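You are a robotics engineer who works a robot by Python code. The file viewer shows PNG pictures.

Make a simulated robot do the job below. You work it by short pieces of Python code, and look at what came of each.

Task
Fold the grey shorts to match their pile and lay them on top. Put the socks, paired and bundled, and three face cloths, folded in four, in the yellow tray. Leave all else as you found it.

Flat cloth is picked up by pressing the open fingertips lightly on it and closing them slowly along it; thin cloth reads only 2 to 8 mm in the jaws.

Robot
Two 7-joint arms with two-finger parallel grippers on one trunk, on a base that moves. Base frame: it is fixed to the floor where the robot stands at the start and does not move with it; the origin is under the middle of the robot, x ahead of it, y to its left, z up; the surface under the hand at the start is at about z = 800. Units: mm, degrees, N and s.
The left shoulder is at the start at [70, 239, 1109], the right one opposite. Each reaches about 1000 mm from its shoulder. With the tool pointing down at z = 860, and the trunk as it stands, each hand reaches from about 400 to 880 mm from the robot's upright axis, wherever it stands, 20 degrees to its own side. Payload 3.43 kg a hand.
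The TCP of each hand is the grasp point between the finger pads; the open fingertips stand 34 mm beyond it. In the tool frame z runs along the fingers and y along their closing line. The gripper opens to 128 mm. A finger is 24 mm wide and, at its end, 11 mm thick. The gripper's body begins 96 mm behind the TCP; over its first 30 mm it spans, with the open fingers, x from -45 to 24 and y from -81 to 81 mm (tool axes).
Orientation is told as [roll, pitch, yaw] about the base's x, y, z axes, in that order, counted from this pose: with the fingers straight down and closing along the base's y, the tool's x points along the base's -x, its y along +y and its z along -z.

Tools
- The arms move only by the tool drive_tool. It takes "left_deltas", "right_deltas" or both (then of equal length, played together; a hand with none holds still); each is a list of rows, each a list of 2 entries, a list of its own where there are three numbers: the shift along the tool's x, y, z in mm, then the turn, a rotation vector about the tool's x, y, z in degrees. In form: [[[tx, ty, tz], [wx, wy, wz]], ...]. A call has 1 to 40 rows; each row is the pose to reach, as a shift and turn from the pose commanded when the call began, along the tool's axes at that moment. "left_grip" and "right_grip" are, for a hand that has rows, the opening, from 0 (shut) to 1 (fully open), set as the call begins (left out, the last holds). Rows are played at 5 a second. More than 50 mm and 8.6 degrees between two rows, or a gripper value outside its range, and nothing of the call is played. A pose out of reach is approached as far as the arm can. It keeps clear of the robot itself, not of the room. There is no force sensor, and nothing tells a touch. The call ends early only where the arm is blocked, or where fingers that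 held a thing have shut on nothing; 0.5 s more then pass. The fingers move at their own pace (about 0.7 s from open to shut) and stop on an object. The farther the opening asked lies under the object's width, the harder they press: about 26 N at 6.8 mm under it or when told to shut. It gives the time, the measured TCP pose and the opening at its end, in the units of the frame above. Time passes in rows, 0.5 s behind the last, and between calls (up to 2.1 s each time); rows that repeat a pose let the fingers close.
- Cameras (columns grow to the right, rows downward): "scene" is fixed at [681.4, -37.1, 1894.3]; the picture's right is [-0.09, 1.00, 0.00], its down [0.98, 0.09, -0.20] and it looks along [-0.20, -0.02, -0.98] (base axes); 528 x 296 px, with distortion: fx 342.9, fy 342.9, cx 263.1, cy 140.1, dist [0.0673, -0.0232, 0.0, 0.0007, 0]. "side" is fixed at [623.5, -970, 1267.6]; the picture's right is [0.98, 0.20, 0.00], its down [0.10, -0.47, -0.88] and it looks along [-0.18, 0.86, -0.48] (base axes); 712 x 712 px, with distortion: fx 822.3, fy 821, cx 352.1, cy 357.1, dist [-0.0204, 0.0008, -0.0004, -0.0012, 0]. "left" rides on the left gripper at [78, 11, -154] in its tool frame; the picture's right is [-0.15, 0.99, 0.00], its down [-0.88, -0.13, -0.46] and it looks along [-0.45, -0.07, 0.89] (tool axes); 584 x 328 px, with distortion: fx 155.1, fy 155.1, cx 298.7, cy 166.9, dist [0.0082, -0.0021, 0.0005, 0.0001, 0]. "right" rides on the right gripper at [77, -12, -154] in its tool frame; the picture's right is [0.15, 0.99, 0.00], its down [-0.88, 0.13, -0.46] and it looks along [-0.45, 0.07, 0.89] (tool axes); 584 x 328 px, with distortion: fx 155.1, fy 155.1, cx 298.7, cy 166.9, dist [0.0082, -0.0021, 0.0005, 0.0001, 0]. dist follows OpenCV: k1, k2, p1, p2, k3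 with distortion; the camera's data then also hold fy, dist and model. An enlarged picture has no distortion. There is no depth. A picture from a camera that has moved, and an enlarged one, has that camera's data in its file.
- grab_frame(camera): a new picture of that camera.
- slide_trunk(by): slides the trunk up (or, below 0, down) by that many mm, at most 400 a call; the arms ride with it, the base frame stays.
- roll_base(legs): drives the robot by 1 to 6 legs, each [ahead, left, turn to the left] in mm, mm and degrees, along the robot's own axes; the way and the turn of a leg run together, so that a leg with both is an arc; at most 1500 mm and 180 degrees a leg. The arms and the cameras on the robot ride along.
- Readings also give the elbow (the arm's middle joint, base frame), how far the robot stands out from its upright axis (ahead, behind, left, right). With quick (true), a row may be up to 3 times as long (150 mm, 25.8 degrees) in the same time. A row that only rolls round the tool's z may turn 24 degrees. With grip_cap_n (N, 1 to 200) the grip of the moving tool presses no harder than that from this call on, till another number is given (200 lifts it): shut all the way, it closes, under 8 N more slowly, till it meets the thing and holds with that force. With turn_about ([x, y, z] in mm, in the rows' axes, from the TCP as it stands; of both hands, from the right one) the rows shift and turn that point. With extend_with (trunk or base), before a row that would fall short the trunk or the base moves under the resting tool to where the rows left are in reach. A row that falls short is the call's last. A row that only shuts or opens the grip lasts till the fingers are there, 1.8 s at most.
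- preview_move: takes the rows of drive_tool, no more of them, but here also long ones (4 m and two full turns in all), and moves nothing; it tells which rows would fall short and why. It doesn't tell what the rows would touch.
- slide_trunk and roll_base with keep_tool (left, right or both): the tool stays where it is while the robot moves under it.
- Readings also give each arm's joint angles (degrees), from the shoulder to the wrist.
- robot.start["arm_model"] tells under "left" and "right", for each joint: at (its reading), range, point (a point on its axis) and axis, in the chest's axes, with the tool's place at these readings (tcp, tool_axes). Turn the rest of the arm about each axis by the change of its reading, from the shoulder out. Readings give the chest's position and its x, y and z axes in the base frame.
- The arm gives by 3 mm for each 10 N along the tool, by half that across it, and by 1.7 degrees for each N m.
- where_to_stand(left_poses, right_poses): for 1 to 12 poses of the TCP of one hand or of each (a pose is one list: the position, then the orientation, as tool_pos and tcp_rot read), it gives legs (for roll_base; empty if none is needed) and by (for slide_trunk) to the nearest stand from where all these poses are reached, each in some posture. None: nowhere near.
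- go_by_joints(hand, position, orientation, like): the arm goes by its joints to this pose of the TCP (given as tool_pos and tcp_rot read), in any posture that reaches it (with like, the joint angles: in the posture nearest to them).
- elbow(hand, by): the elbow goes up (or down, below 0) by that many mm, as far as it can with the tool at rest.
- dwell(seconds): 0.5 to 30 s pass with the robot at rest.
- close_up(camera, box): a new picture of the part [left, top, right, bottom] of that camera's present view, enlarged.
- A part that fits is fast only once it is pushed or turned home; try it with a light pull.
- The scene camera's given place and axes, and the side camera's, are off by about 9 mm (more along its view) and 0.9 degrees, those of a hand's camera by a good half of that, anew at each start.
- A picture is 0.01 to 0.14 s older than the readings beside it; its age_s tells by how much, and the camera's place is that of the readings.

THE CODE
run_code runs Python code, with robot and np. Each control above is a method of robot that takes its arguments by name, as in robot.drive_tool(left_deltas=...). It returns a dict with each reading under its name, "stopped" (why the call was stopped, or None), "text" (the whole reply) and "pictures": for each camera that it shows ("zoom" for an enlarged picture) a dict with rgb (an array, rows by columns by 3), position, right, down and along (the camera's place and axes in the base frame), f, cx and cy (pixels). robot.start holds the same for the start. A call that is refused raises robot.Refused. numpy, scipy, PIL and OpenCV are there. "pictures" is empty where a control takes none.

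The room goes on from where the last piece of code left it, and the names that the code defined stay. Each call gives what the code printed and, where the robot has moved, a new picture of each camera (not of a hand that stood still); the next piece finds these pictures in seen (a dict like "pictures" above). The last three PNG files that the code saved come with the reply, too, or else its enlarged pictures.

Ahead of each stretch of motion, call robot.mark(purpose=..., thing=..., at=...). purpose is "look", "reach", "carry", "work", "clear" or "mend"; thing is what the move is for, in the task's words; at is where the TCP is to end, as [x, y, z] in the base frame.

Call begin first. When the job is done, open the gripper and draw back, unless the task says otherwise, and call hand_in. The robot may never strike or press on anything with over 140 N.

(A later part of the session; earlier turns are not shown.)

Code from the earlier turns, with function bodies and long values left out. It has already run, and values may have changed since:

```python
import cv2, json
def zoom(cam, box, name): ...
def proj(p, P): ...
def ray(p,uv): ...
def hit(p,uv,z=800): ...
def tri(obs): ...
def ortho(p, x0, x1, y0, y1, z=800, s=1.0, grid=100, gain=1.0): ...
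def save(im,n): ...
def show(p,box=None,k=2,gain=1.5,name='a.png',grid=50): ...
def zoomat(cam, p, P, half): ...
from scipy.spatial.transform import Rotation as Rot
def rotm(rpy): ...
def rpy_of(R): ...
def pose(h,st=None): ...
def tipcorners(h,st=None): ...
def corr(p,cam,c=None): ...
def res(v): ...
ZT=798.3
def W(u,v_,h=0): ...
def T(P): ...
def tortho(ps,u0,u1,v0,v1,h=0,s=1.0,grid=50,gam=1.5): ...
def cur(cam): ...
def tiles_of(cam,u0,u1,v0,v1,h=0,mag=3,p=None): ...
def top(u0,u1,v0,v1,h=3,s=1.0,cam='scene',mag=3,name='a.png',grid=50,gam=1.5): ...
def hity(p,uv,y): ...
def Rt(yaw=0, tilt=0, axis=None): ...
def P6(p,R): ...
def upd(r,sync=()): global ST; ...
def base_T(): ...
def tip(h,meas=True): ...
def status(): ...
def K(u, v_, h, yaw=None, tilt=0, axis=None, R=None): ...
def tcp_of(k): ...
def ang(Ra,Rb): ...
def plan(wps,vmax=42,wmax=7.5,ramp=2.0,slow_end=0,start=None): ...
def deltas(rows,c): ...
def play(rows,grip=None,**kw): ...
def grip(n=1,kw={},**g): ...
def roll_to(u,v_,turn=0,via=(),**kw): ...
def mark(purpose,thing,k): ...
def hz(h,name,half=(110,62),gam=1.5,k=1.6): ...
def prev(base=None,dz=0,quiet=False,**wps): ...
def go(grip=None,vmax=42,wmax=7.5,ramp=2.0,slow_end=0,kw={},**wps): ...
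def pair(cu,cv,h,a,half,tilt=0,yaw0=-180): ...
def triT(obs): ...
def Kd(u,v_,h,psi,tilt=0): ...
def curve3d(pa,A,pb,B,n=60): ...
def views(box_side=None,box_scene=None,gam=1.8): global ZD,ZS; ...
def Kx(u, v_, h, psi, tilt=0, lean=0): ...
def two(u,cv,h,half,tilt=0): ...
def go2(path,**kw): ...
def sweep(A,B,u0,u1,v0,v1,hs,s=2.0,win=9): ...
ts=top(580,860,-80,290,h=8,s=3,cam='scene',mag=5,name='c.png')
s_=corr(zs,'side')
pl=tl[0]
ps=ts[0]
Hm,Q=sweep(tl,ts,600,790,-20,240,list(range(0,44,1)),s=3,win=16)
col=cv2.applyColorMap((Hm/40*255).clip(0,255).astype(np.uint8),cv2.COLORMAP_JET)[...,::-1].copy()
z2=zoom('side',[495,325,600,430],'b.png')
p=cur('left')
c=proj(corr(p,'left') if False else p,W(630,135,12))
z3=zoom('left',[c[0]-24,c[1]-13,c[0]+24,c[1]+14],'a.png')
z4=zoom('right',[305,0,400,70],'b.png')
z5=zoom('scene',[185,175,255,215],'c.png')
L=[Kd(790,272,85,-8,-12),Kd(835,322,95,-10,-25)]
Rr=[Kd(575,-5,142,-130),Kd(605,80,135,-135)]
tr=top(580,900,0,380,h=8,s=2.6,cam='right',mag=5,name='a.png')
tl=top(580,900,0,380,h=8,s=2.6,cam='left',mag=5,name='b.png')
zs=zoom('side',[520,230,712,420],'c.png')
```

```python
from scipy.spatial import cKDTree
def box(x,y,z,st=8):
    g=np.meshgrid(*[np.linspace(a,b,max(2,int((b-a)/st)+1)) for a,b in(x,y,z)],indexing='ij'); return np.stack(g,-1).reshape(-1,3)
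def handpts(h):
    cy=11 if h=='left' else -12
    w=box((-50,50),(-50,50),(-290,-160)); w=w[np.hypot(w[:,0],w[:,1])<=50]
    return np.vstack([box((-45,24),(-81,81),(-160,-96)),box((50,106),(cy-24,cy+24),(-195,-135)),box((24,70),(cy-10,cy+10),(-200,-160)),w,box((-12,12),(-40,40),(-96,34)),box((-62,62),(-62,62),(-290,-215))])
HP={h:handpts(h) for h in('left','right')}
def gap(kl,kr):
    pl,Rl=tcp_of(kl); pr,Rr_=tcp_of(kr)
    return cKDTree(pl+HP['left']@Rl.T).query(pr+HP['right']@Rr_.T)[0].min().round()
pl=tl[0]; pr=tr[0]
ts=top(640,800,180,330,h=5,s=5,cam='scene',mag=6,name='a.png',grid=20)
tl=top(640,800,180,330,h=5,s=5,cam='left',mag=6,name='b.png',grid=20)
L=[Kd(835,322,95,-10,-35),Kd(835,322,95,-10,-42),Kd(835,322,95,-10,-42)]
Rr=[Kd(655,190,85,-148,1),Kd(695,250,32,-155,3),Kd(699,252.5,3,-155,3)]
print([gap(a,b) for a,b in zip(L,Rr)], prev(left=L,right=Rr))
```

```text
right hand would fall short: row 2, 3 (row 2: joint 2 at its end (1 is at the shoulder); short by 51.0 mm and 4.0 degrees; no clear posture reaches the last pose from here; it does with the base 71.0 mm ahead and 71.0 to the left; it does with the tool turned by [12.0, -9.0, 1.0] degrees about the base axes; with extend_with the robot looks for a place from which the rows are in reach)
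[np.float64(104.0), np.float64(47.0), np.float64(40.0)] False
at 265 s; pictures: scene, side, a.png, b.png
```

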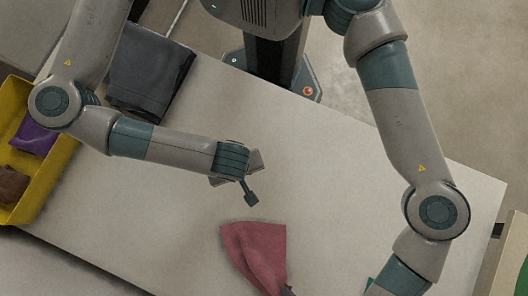

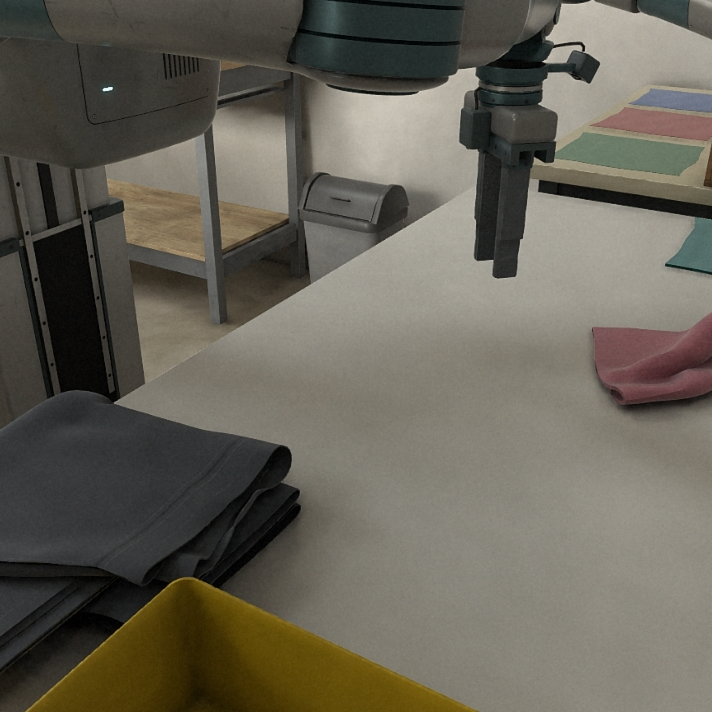

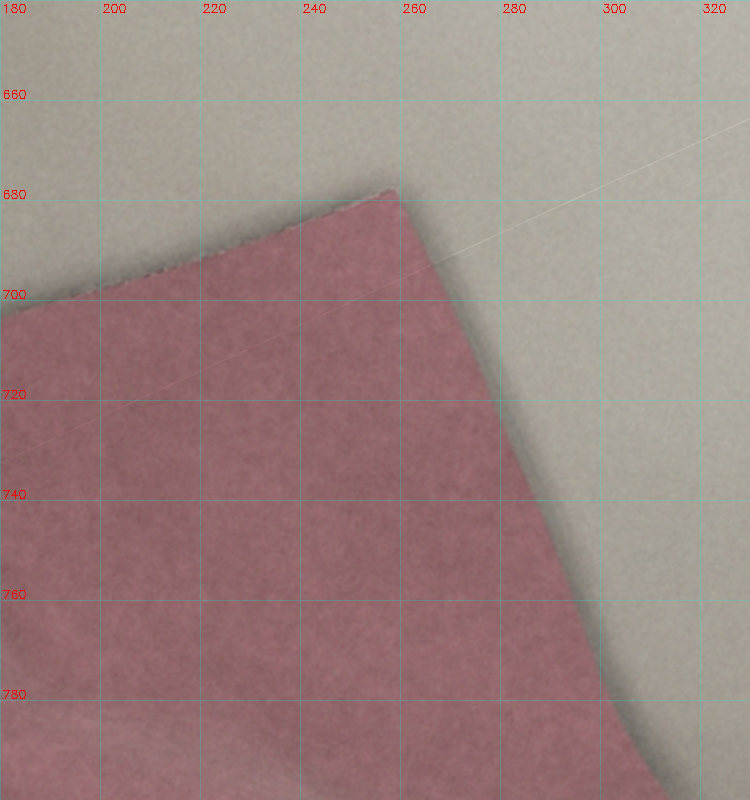

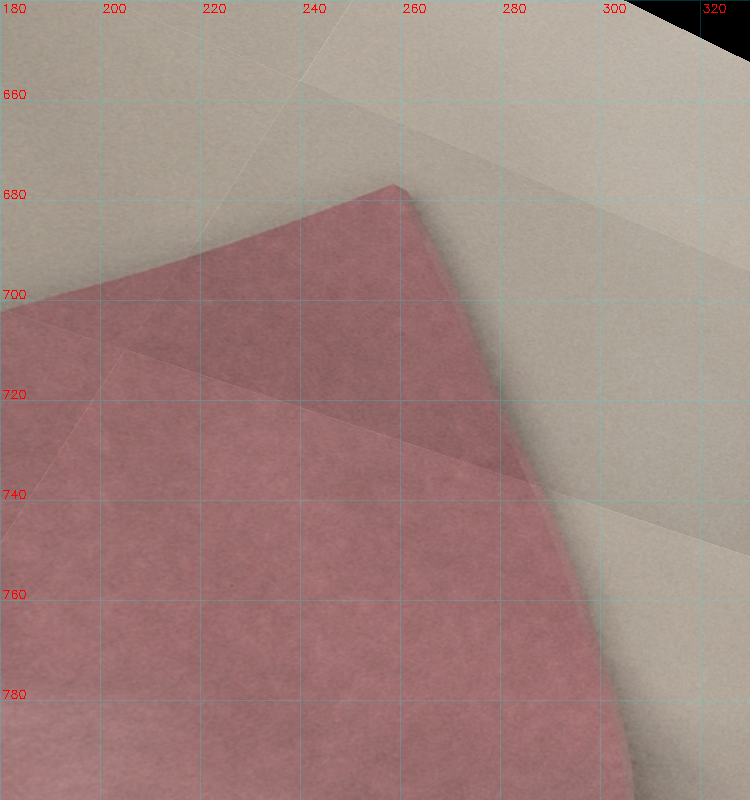

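```python
for bv in (30,50,70):
    print(bv, gap(Kd(835,322,95,-10,-25),Kd(610,80+bv+69,135,-135)), prev(base=(145,bv,0),left=L,right=Rr),
      prev(base=(145,bv,0),right=[Kd(700,-400,235,-180),Kd(720,-595,235,-180),Kd(720,-606,150,-180),Kd(740,-517,55,-180,22)]))
```

```text
every row is in reach
every row is in reach
30 141.0 True True
every row is in reach
every row is in reach
50 133.0 True True
every row is in reach
every row is in reach
70 124.0 True True
at 265 s; pictures: scene, side
```

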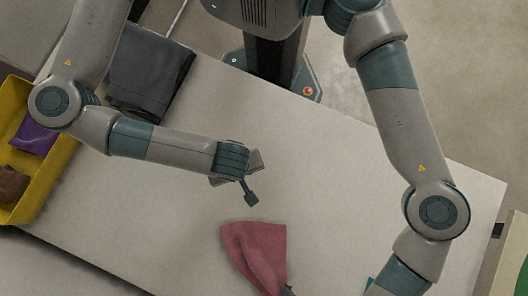

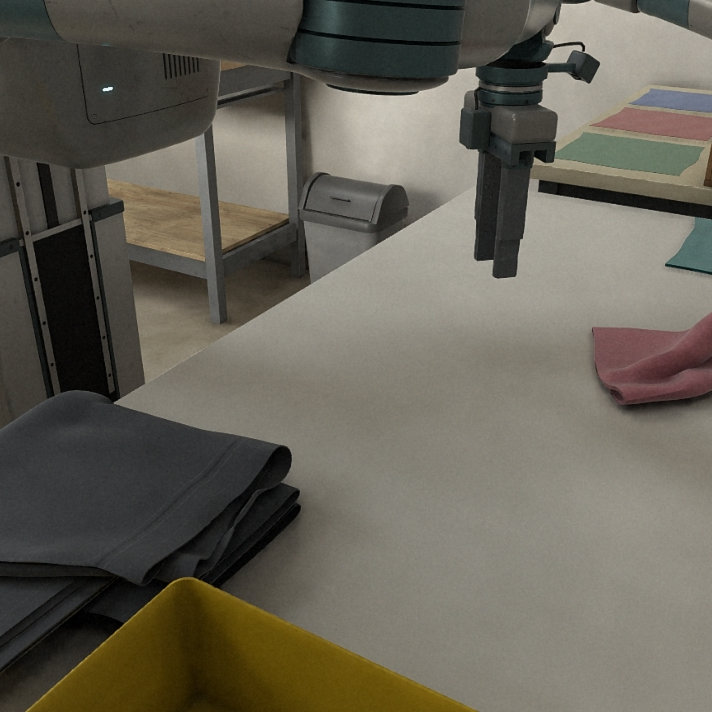

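```python
mark('reach','pink face cloth',Kd(699,252,3,-155,3))
roll_to(145,45,0,keep_tool='left')
status()
L=[Kd(835,322,95,-10,-33),Kd(835,322,95,-10,-42)]
Rr=[Kd(665,228,88,-147,1),Kd(697,251,30,-155,3)]
go(left=L,right=Rr,vmax=36,slow_end=1)
status()
tr=top(640,800,180,330,h=5,s=5,cam='right',mag=6,name='a.png',grid=20)
```

```text
left tip [835.5 323.2  95. ] cmd [835.5 323.2  95. ] w 4.3 j [  91.   43. -110.   72.  123.  -66.    8.] elb [551. 553. 446.]
right tip [611.9 189.3 134.6] cmd [611.9 189.3 134.6] w 42.1 j [ 88.  -2. -94. 100. -93.  86.  57.] elb [ 641. -148.  431.]
base [1.45e+02 4.64e+01 1.00e-01] chest z 1249.2 t 267.9 stopped None
left tip [835.1 321.8  95.3] cmd [835. 322.  95.] w 4.3 j [  82.   44. -100.   60.  137.  -73.   -7.] elb [543. 558. 398.]
right tip [697.4 250.7  30.2] cmd [697. 251.  30.] w 42.1 j [  79.  -13. -100.   68.  -99.   82.   59.] elb [615. -63. 370.]
base [1.45e+02 4.64e+01 1.00e-01] chest z 1249.2 t 270.0 stopped None
at 270 s; pictures: scene, right, left, side, a.png
```

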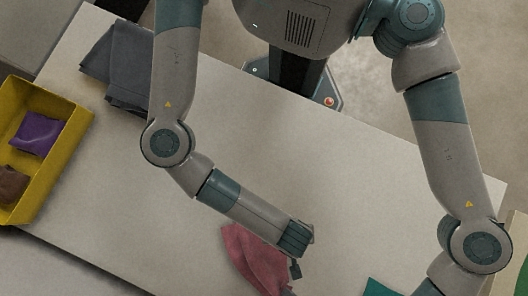

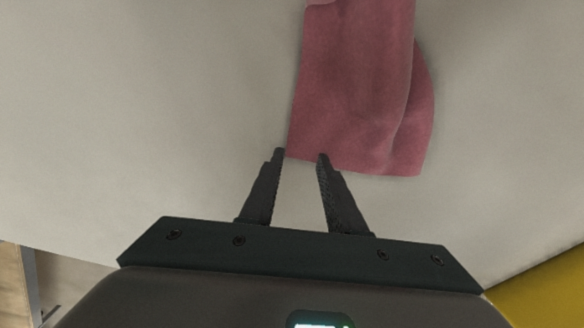

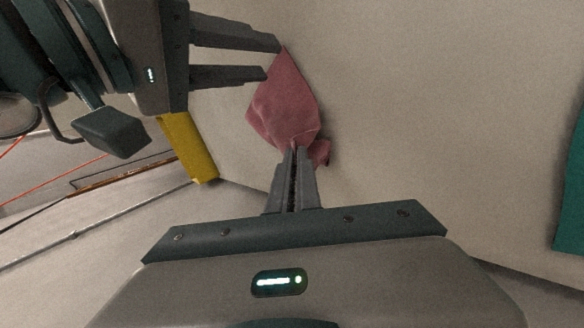

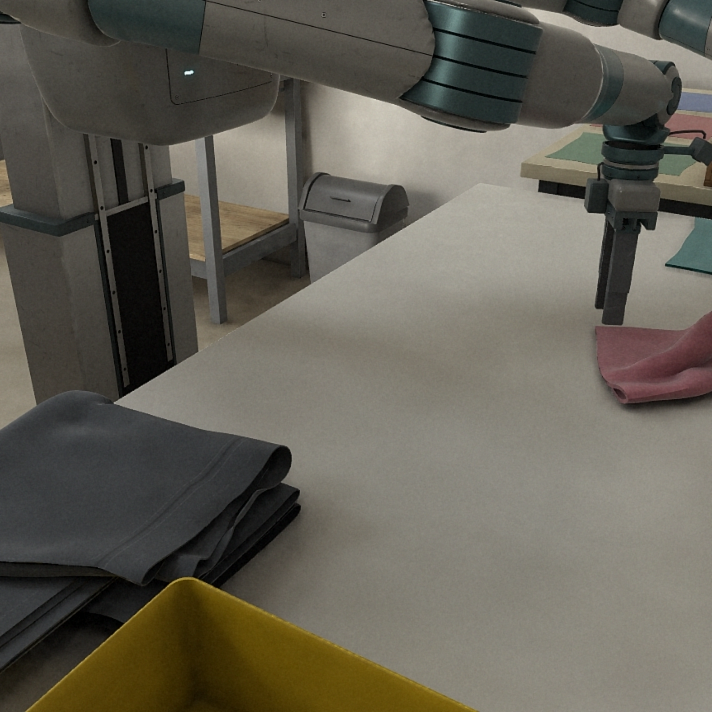

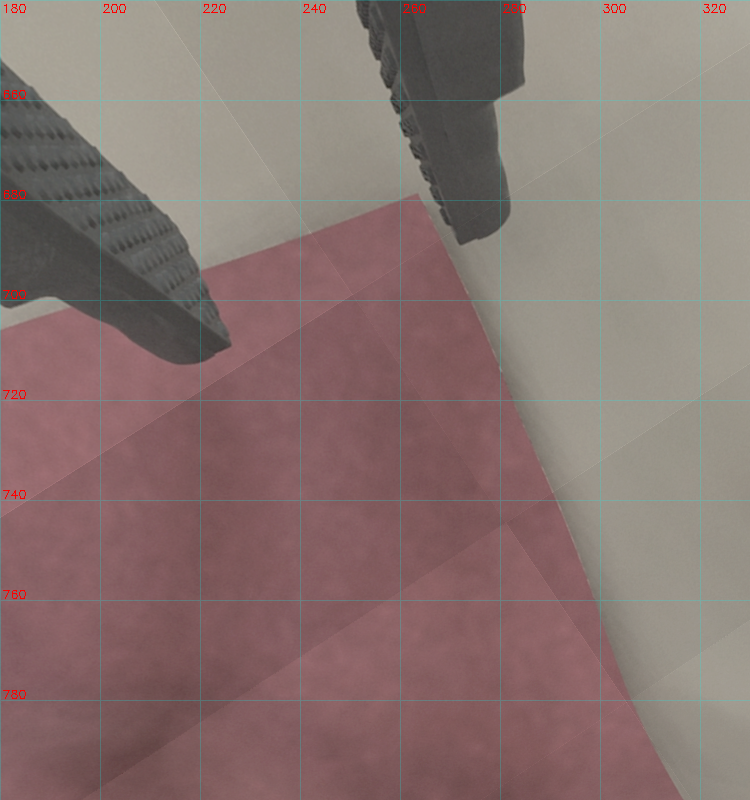

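```python
go(right=[Kd(700.5,255.5,2.8,-155,3)],vmax=14,slow_end=1)
grip(5,right=0,kw={'grip_cap_n':22})
status()
hz('right','a.png')
```

```text
left tip [834.9 321.6  95.4] cmd [835. 322.  95.] w 4.3 j [  82.   44. -100.   60.  137.  -73.   -7.] elb [543. 557. 397.]
right tip [700.8 255.7   4.5] cmd [700.5 255.5   2.8] w 4.6 j [  77.  -15. -101.   64. -100.   80.   56.] elb [608. -50. 354.]
base [1.449e+02 4.640e+01 1.000e-01] chest z 1249.2 t 273.5 stopped None
at 274 s; pictures: scene, right, side, a.png
```

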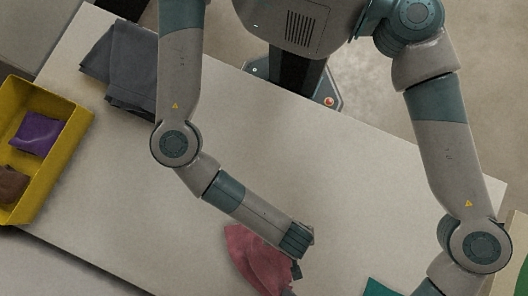

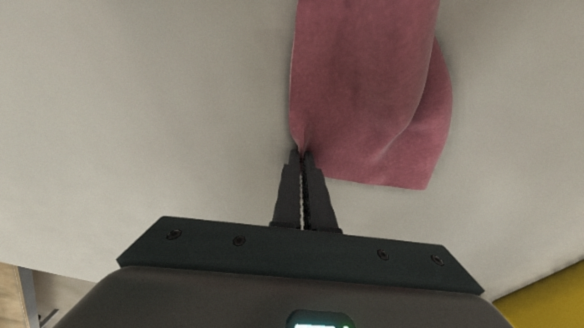

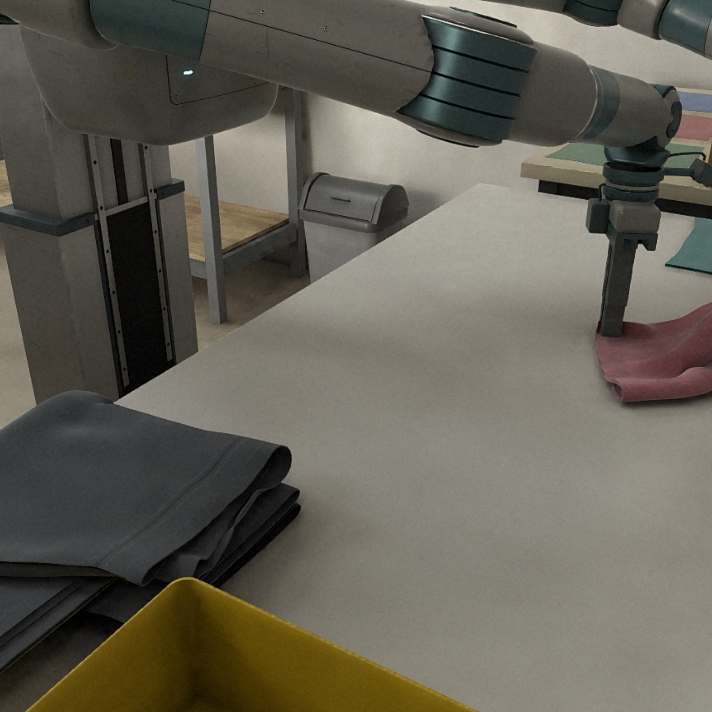

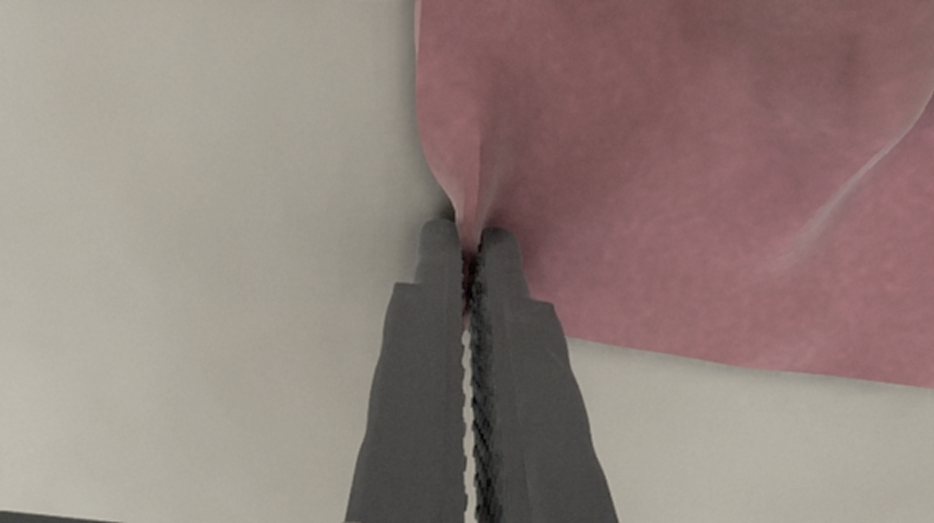

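```python
def Kr(u,v_,h,psi,tilt,rho):
    k=Kd(u,v_,h,psi,tilt); return (k[0],k[1]@Rot.from_euler('z',-rho,degrees=True).as_matrix())
L=[Kr(805,320,165,-10,-42,15),Kr(705,255,262,-5,-41,45),Kr(620,157,295,0,-40,70)]
Rr=[Kd(692,218,100,-138,2),Kd(650,80,235,-108,0),Kd(620,-37,295,-90,0)]
print([gap(a,b) for a,b in zip(L,Rr)], [(k[1]@np.array([-1,0,0])).round(2) for k in L[-1:]])
mark('work','pink face cloth',Rr[-1])
go(left=L,right=Rr,vmax=34,slow_end=1)
status()
zs=zoom('side',[330,40,640,400],'a.png'); show(zs,k=1.3,gain=1.6,name='a.png')
```

```text
[np.float64(61.0), np.float64(116.0), np.float64(117.0)] [array([ 0.56,  0.57, -0.6 ])]
left tip [619.4 156.7 295. ] cmd [620. 157. 295.] w 4.3 j [ 123.   54. -123.  127.  126.  -40.  122.] elb [455. 616. 585.]
right tip [619.6 -37.6 295.1] cmd [620. -37. 295.] w 4.5 j [ 99.  29. -81. 120. -77.  97.   3.] elb [ 598. -373.  519.]
base [1.45e+02 4.64e+01 1.00e-01] chest z 1249.6 t 277.4 stopped None
at 277 s; pictures: scene, right, left, side, a.png
```

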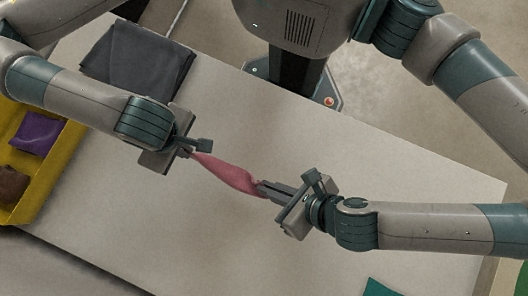

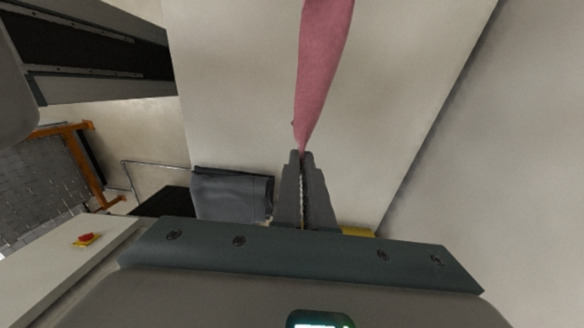

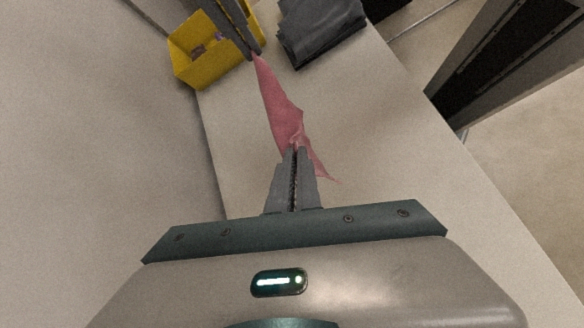

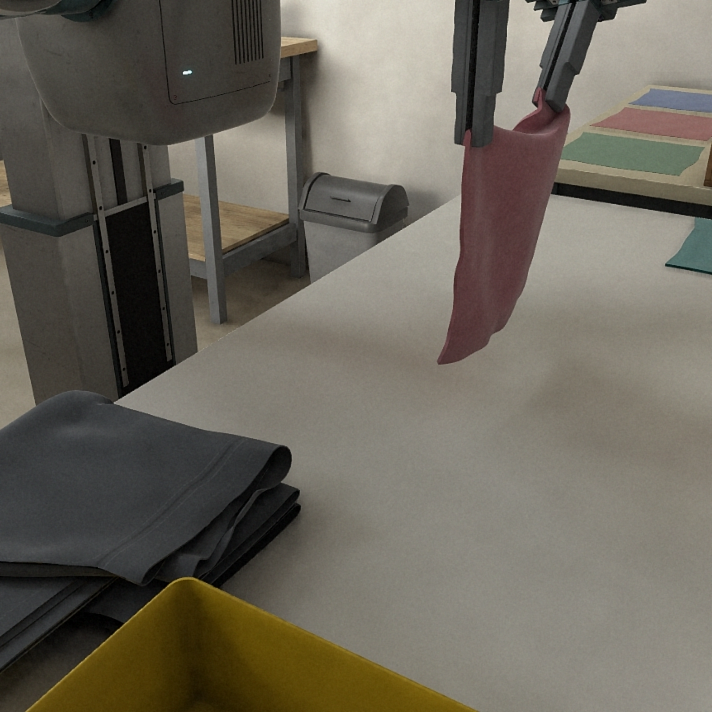

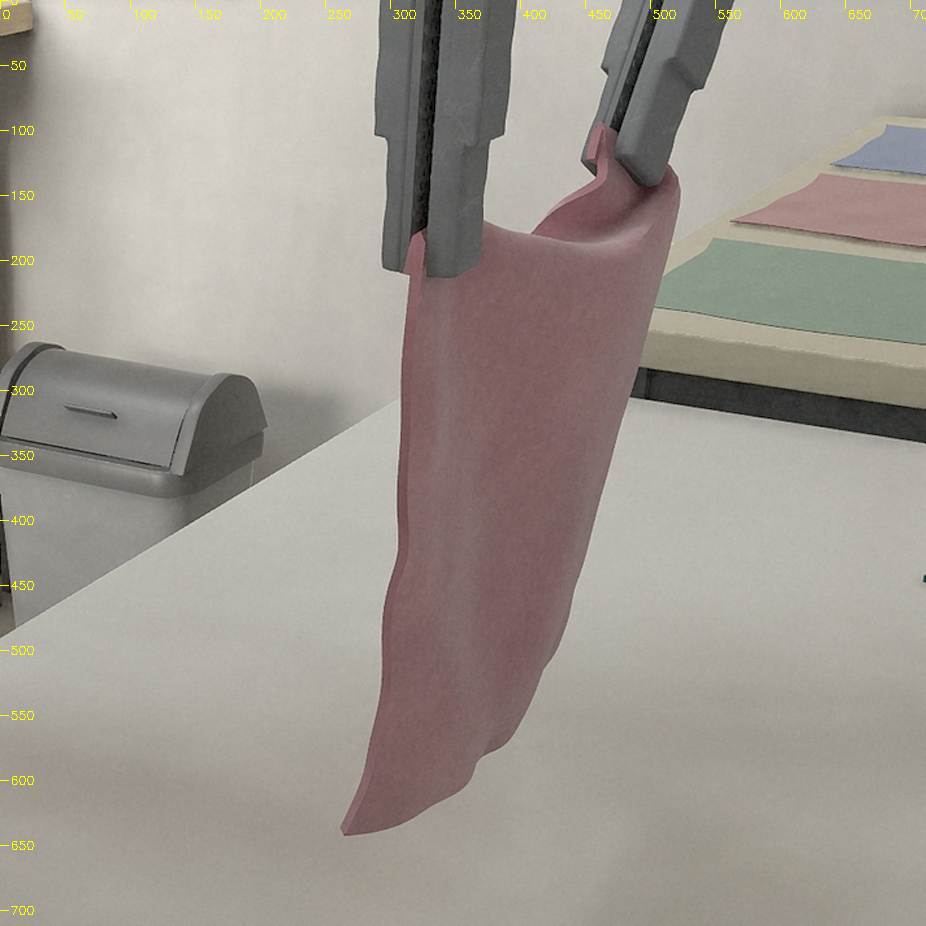

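```python
def gsave(p,name,k=2,g=1.6): save(cv2.resize((255*(p['rgb']/255.)**(1/g)).astype(np.uint8),None,fx=k,fy=k),name)
zl=zoom('left',[170,40,430,200],'a.png'); show(zl,k=2,gain=1.5,name='a.png')
zc=zoom('scene',[170,130,300,215],'b.png'); show(zc,k=2,gain=1.4,name='b.png')
zr=zoom('right',[170,0,450,170],'c.png'); show(zr,k=2,gain=1.4,name='c.png')
```

```text
at 278 s; pictures: a.png, b.png, c.png
```

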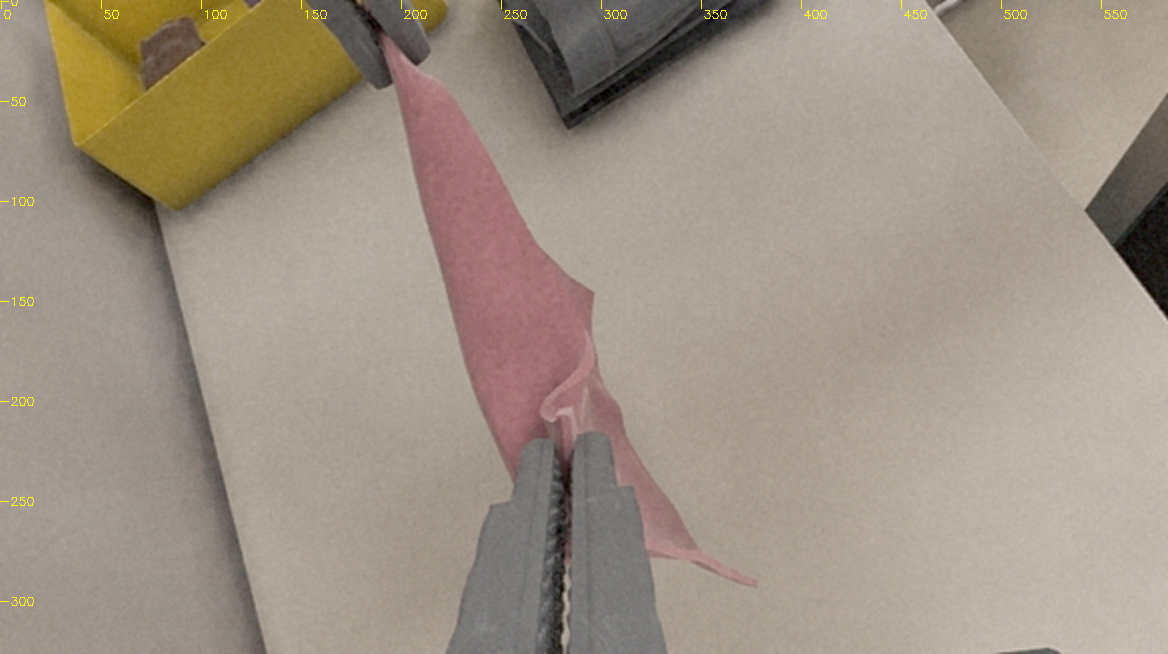

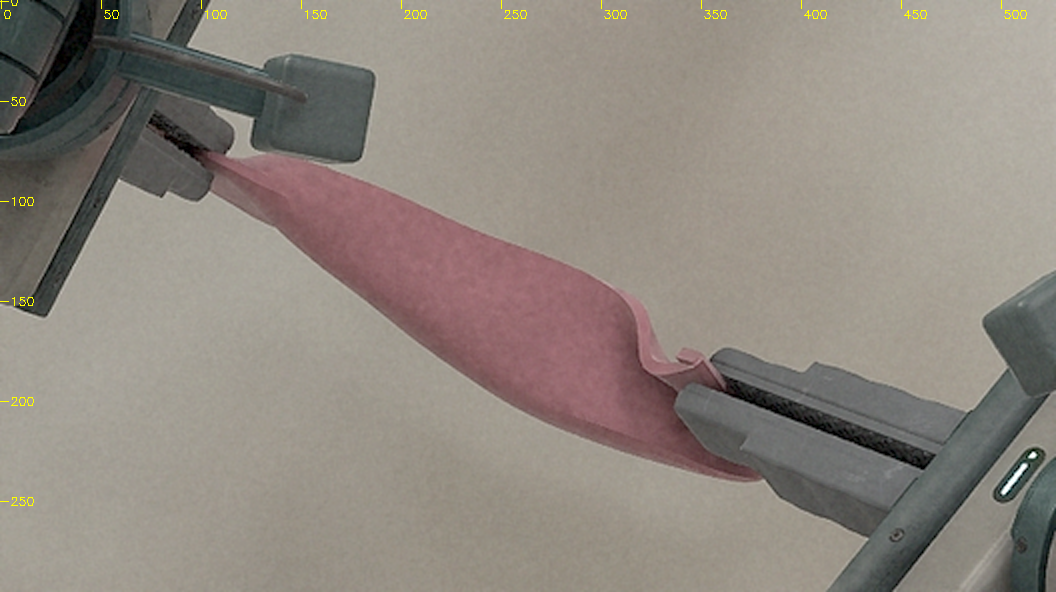

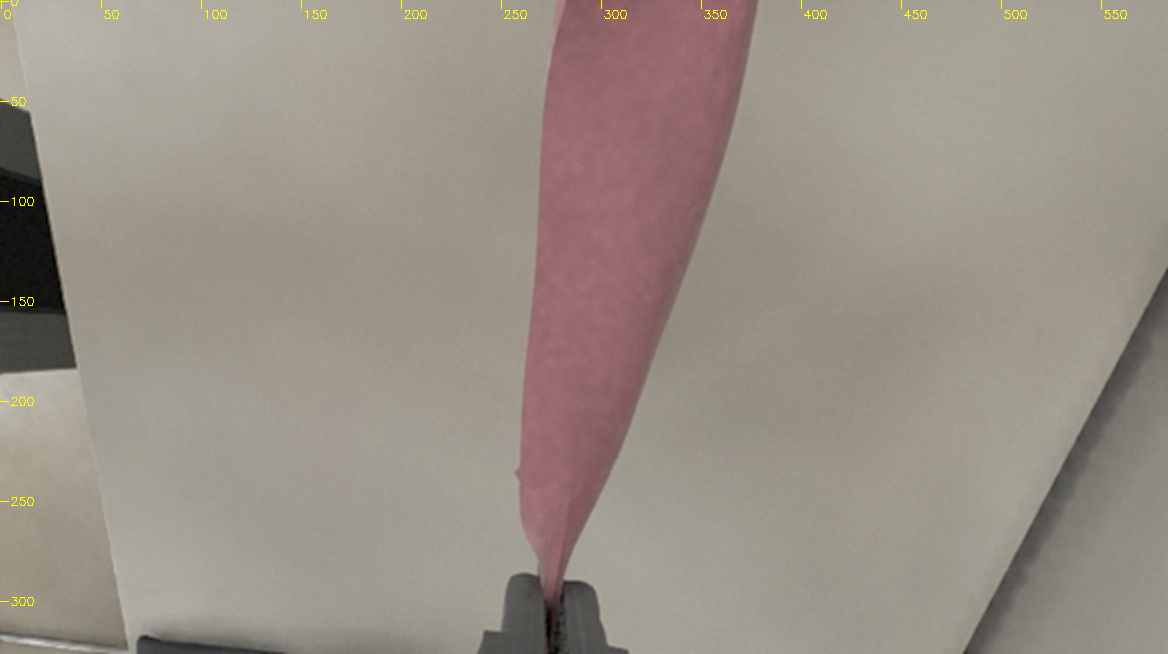

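```python
a=corr(zl,'left'); s_=corr(zs,'side'); c_=corr(zc,'scene'); r_=corr(zr,'right')
print('low right',triT([(a,(296,146)),(s_,(265,640)),(r_,(257,236))]))
print('low left',[T(hit(a,(378,291),ZT+h)).round() for h in(50,65,80)])
print('corner left',triT([(a,(283,205)),(c_,(343,175)),(s_,(460,100))]))
print('S bend',triT([(a,(270,205)),(c_,(325,186)),(s_,(462,140))]))
print('S2',[T(hit(c_,(312,145),ZT+h)).round() for h in(260,280)], [T(hit(a,(294,170),ZT+h)).round() for h in(260,280)])
print('edge',[T(hit(c_,uv,ZT+280)).round() for uv in[(140,78),(200,97),(260,124),(300,140)]], [T(hit(c_,uv,ZT+280)).round() for uv in[(140,115),(200,165),(260,203),(320,225),(378,238)]])
```

```text
low right (array([600.6, -40.7,  69.3]), array([2. , 0.5, 1.7]))
low left [array([587., 196.,  50.]), array([587., 197.,  65.]), array([587., 198.,  80.])]
corner left (array([611.1, 143.5, 311.9]), array([2.3, 2.8, 1.3]))
S bend (array([620.7, 132.7, 294.7]), array([1.8, 0.5, 1.3]))
S2 [array([597., 110., 260.]), array([599., 112., 280.])] [array([601., 100., 260.]), array([600., 111., 280.])]
edge [array([606., -14., 280.]), array([601.,  29., 280.]), array([600.,  74., 280.]), array([599., 103., 280.])] [array([629.,  -2., 280.]), array([642.,  49., 280.]), array([648.,  97., 280.]), array([644., 139., 280.]), array([636., 178., 280.])]
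at 278 s; pictures: none, as the robot has not moved
```

```python
L=[Kr(630,164,242,0,-40,70),Kr(696,164,172,0,-40,68),Kr(770,164,102,0,-40,62)]
Rr=[Kd(622,-38,242,-90,0),Kd(688,-38,172,-90,0),Kd(762,-38,102,-90,0)]
mark('work','pink face cloth',Rr[-1])
go(left=L,right=Rr,vmax=28,slow_end=1)
status()
ts=top(560,830,-110,260,h=4,s=3,cam='scene',mag=5,name='a.png')
zs=zoom('side',[410,250,712,500],'b.png'); show(zs,k=1.3,gain=1.6,name='b.png')
tl=top(560,830,-110,260,h=4,s=3,cam='left',mag=5,name='c.png')
```

```text
left tip [769.6 163.4 102.1] cmd [770. 164. 102.] w 4.3 j [  93.   43. -116.   95.  128.  -39.   89.] elb [549. 556. 453.]
right tip [762.  -39.2 101.8] cmd [762. -38. 102.] w 4.5 j [ 83.  25. -92.  95. -97.  86. -19.] elb [ 613. -345.  402.]
base [1.45e+02 4.64e+01 1.00e-01] chest z 1249.0 t 281.1 stopped None
at 281 s; pictures: scene, right, left, side, a.png, b.png, c.png
```

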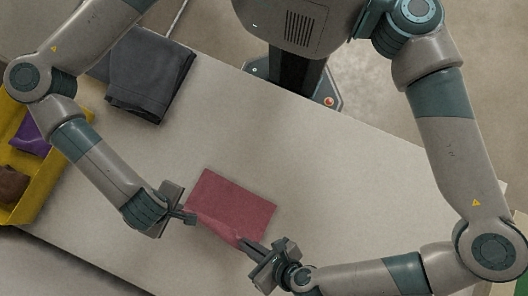

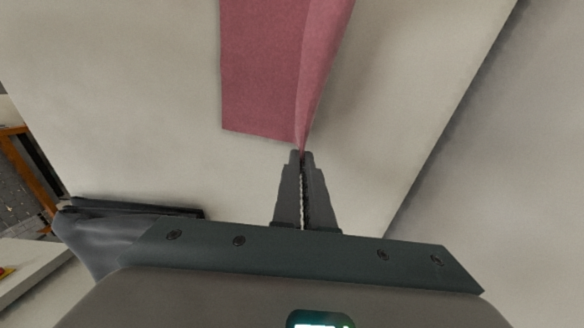

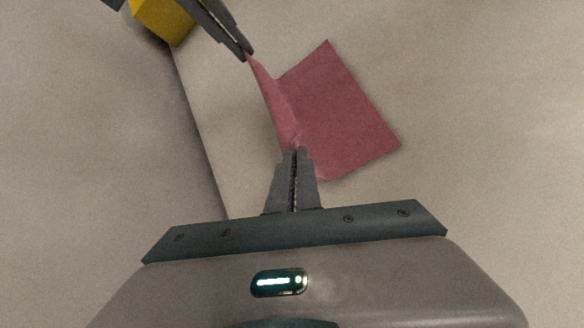

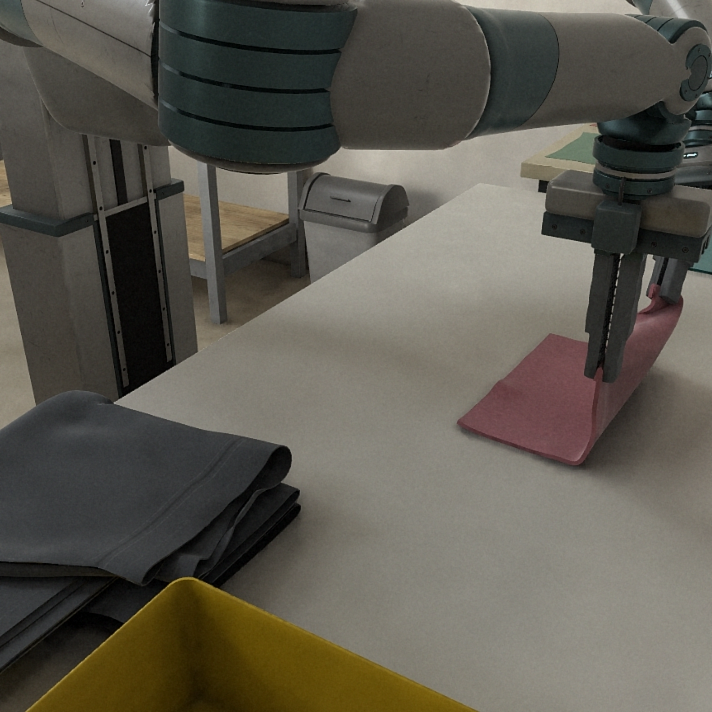

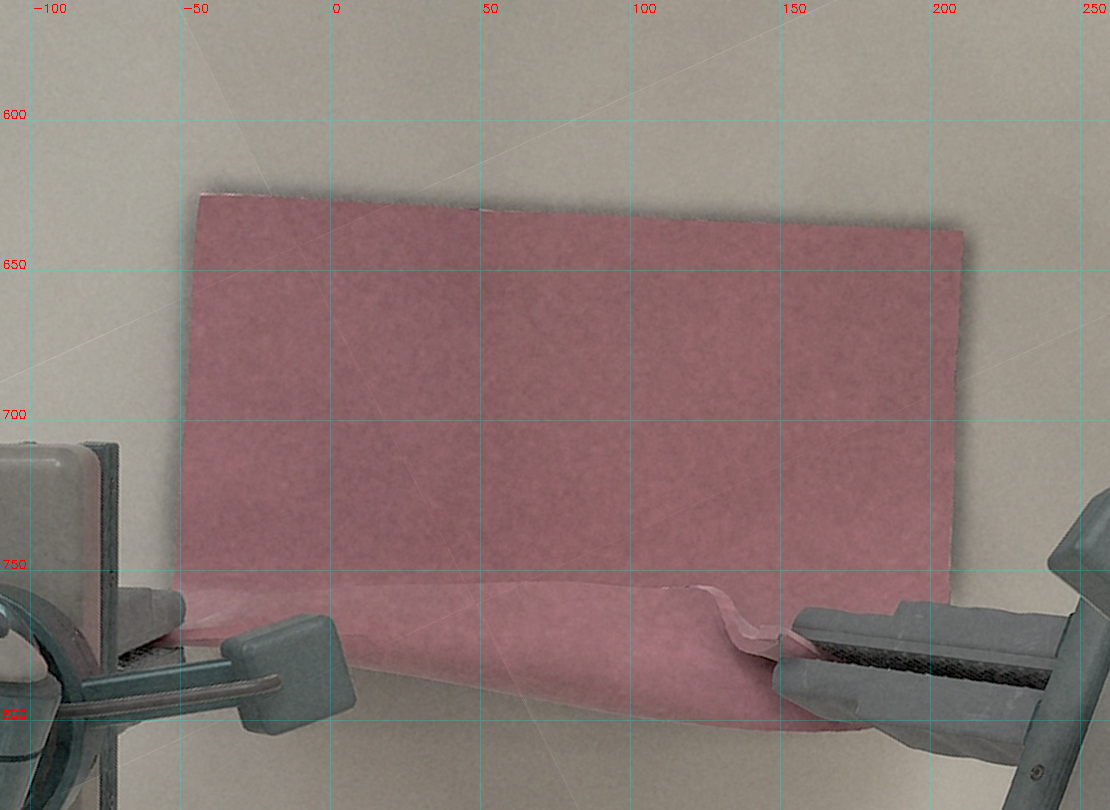

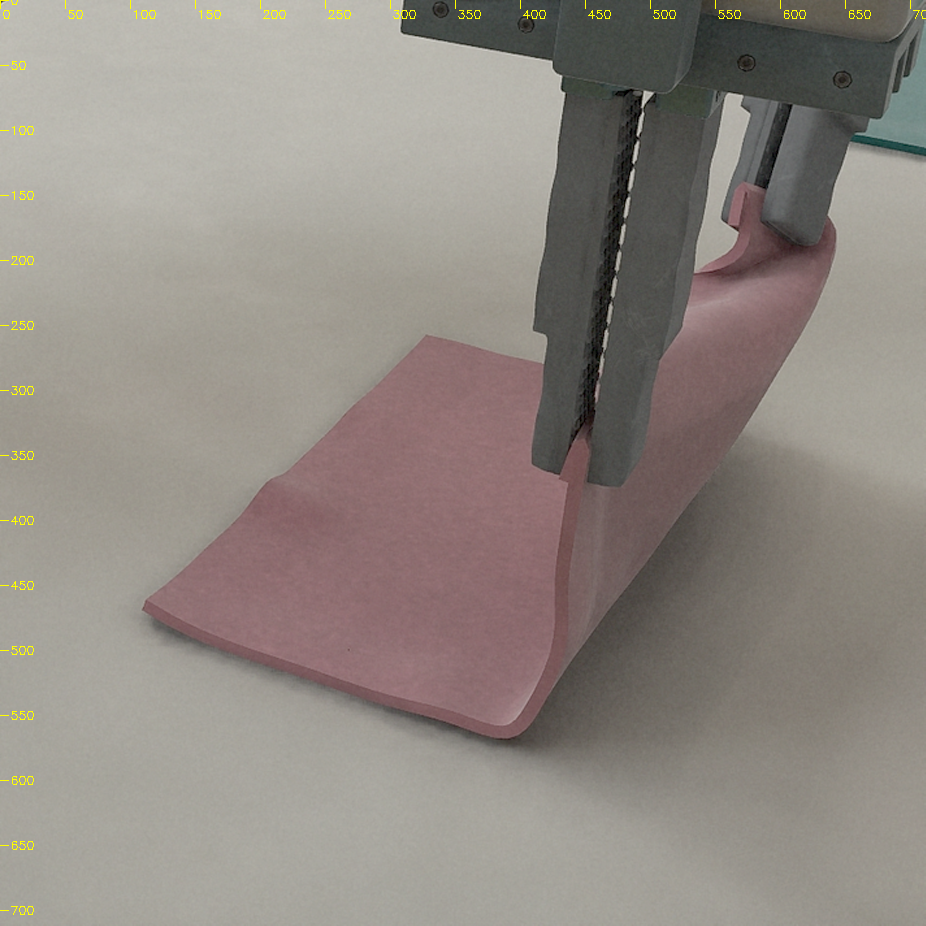

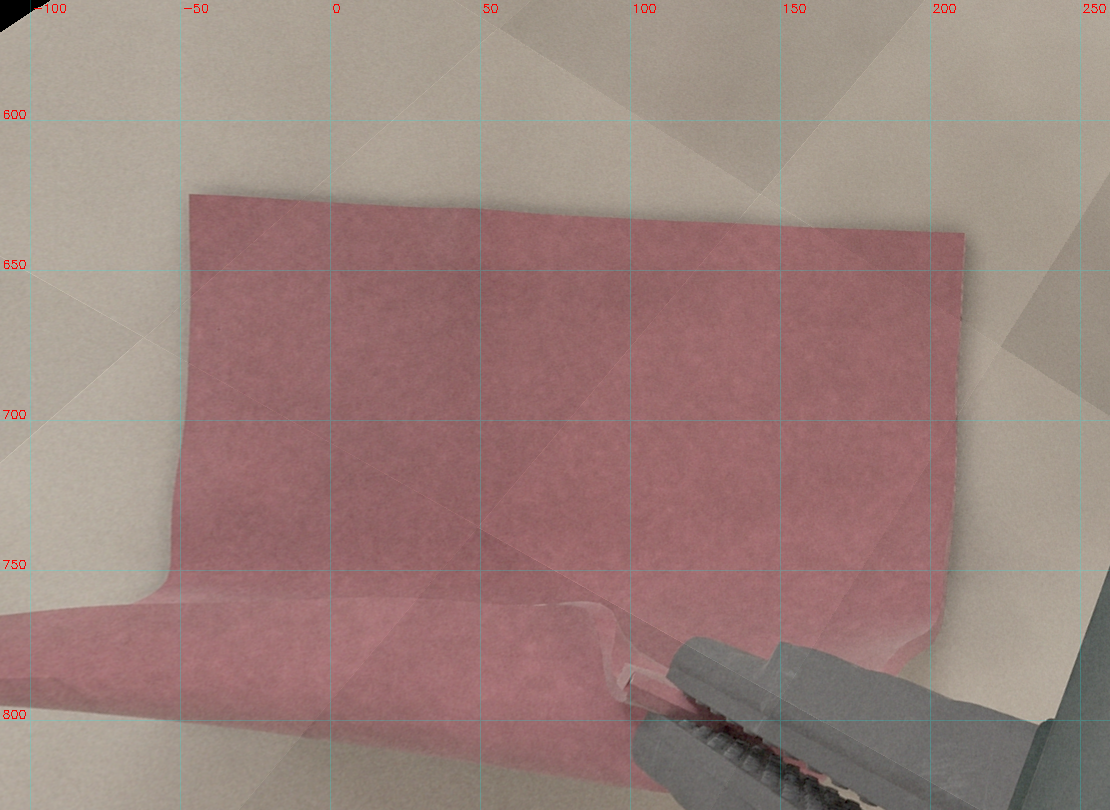

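```python
L=[Kr(732,169,98,-1,-40,45),Kr(682,174,62,-2,-38,20),Kr(656,177,21,-3,-35,0)]
Rr=[Kd(728,-34,98,-91,15),Kd(679,-30,62,-92,35),Kd(654,-28.5,21,-93,45)]
print([gap(a,b) for a,b in zip(L,Rr)])
mark('work','pink face cloth',Rr[-1])
go(left=L,right=Rr,vmax=24,slow_end=1)
status()
ts=top(560,830,-110,260,h=8,s=3,cam='scene',mag=5,name='a.png')
zs=zoom('side',[410,250,712,500],'b.png'); show(zs,k=1.3,gain=1.6,name='b.png')
tl=top(560,830,-110,260,h=8,s=3,cam='left',mag=5,name='c.png')
```

```text
[np.float64(141.0), np.float64(142.0), np.float64(135.0)]
left tip [655.9 176.1  21.2] cmd [656. 177.  21.] w 4.3 j [  85.   49. -117.  111.  101.  -33.   45.] elb [516. 589. 409.]
right tip [653.7 -29.   20.8] cmd [654.  -28.5  21. ] w 4.5 j [  73.   20. -120.  132. -164.  102.   34.] elb [ 604. -309.  314.]
base [1.45e+02 4.64e+01 1.00e-01] chest z 1249.4 t 284.0 stopped None
at 284 s; pictures: scene, right, left, side, a.png, b.png, c.png
```

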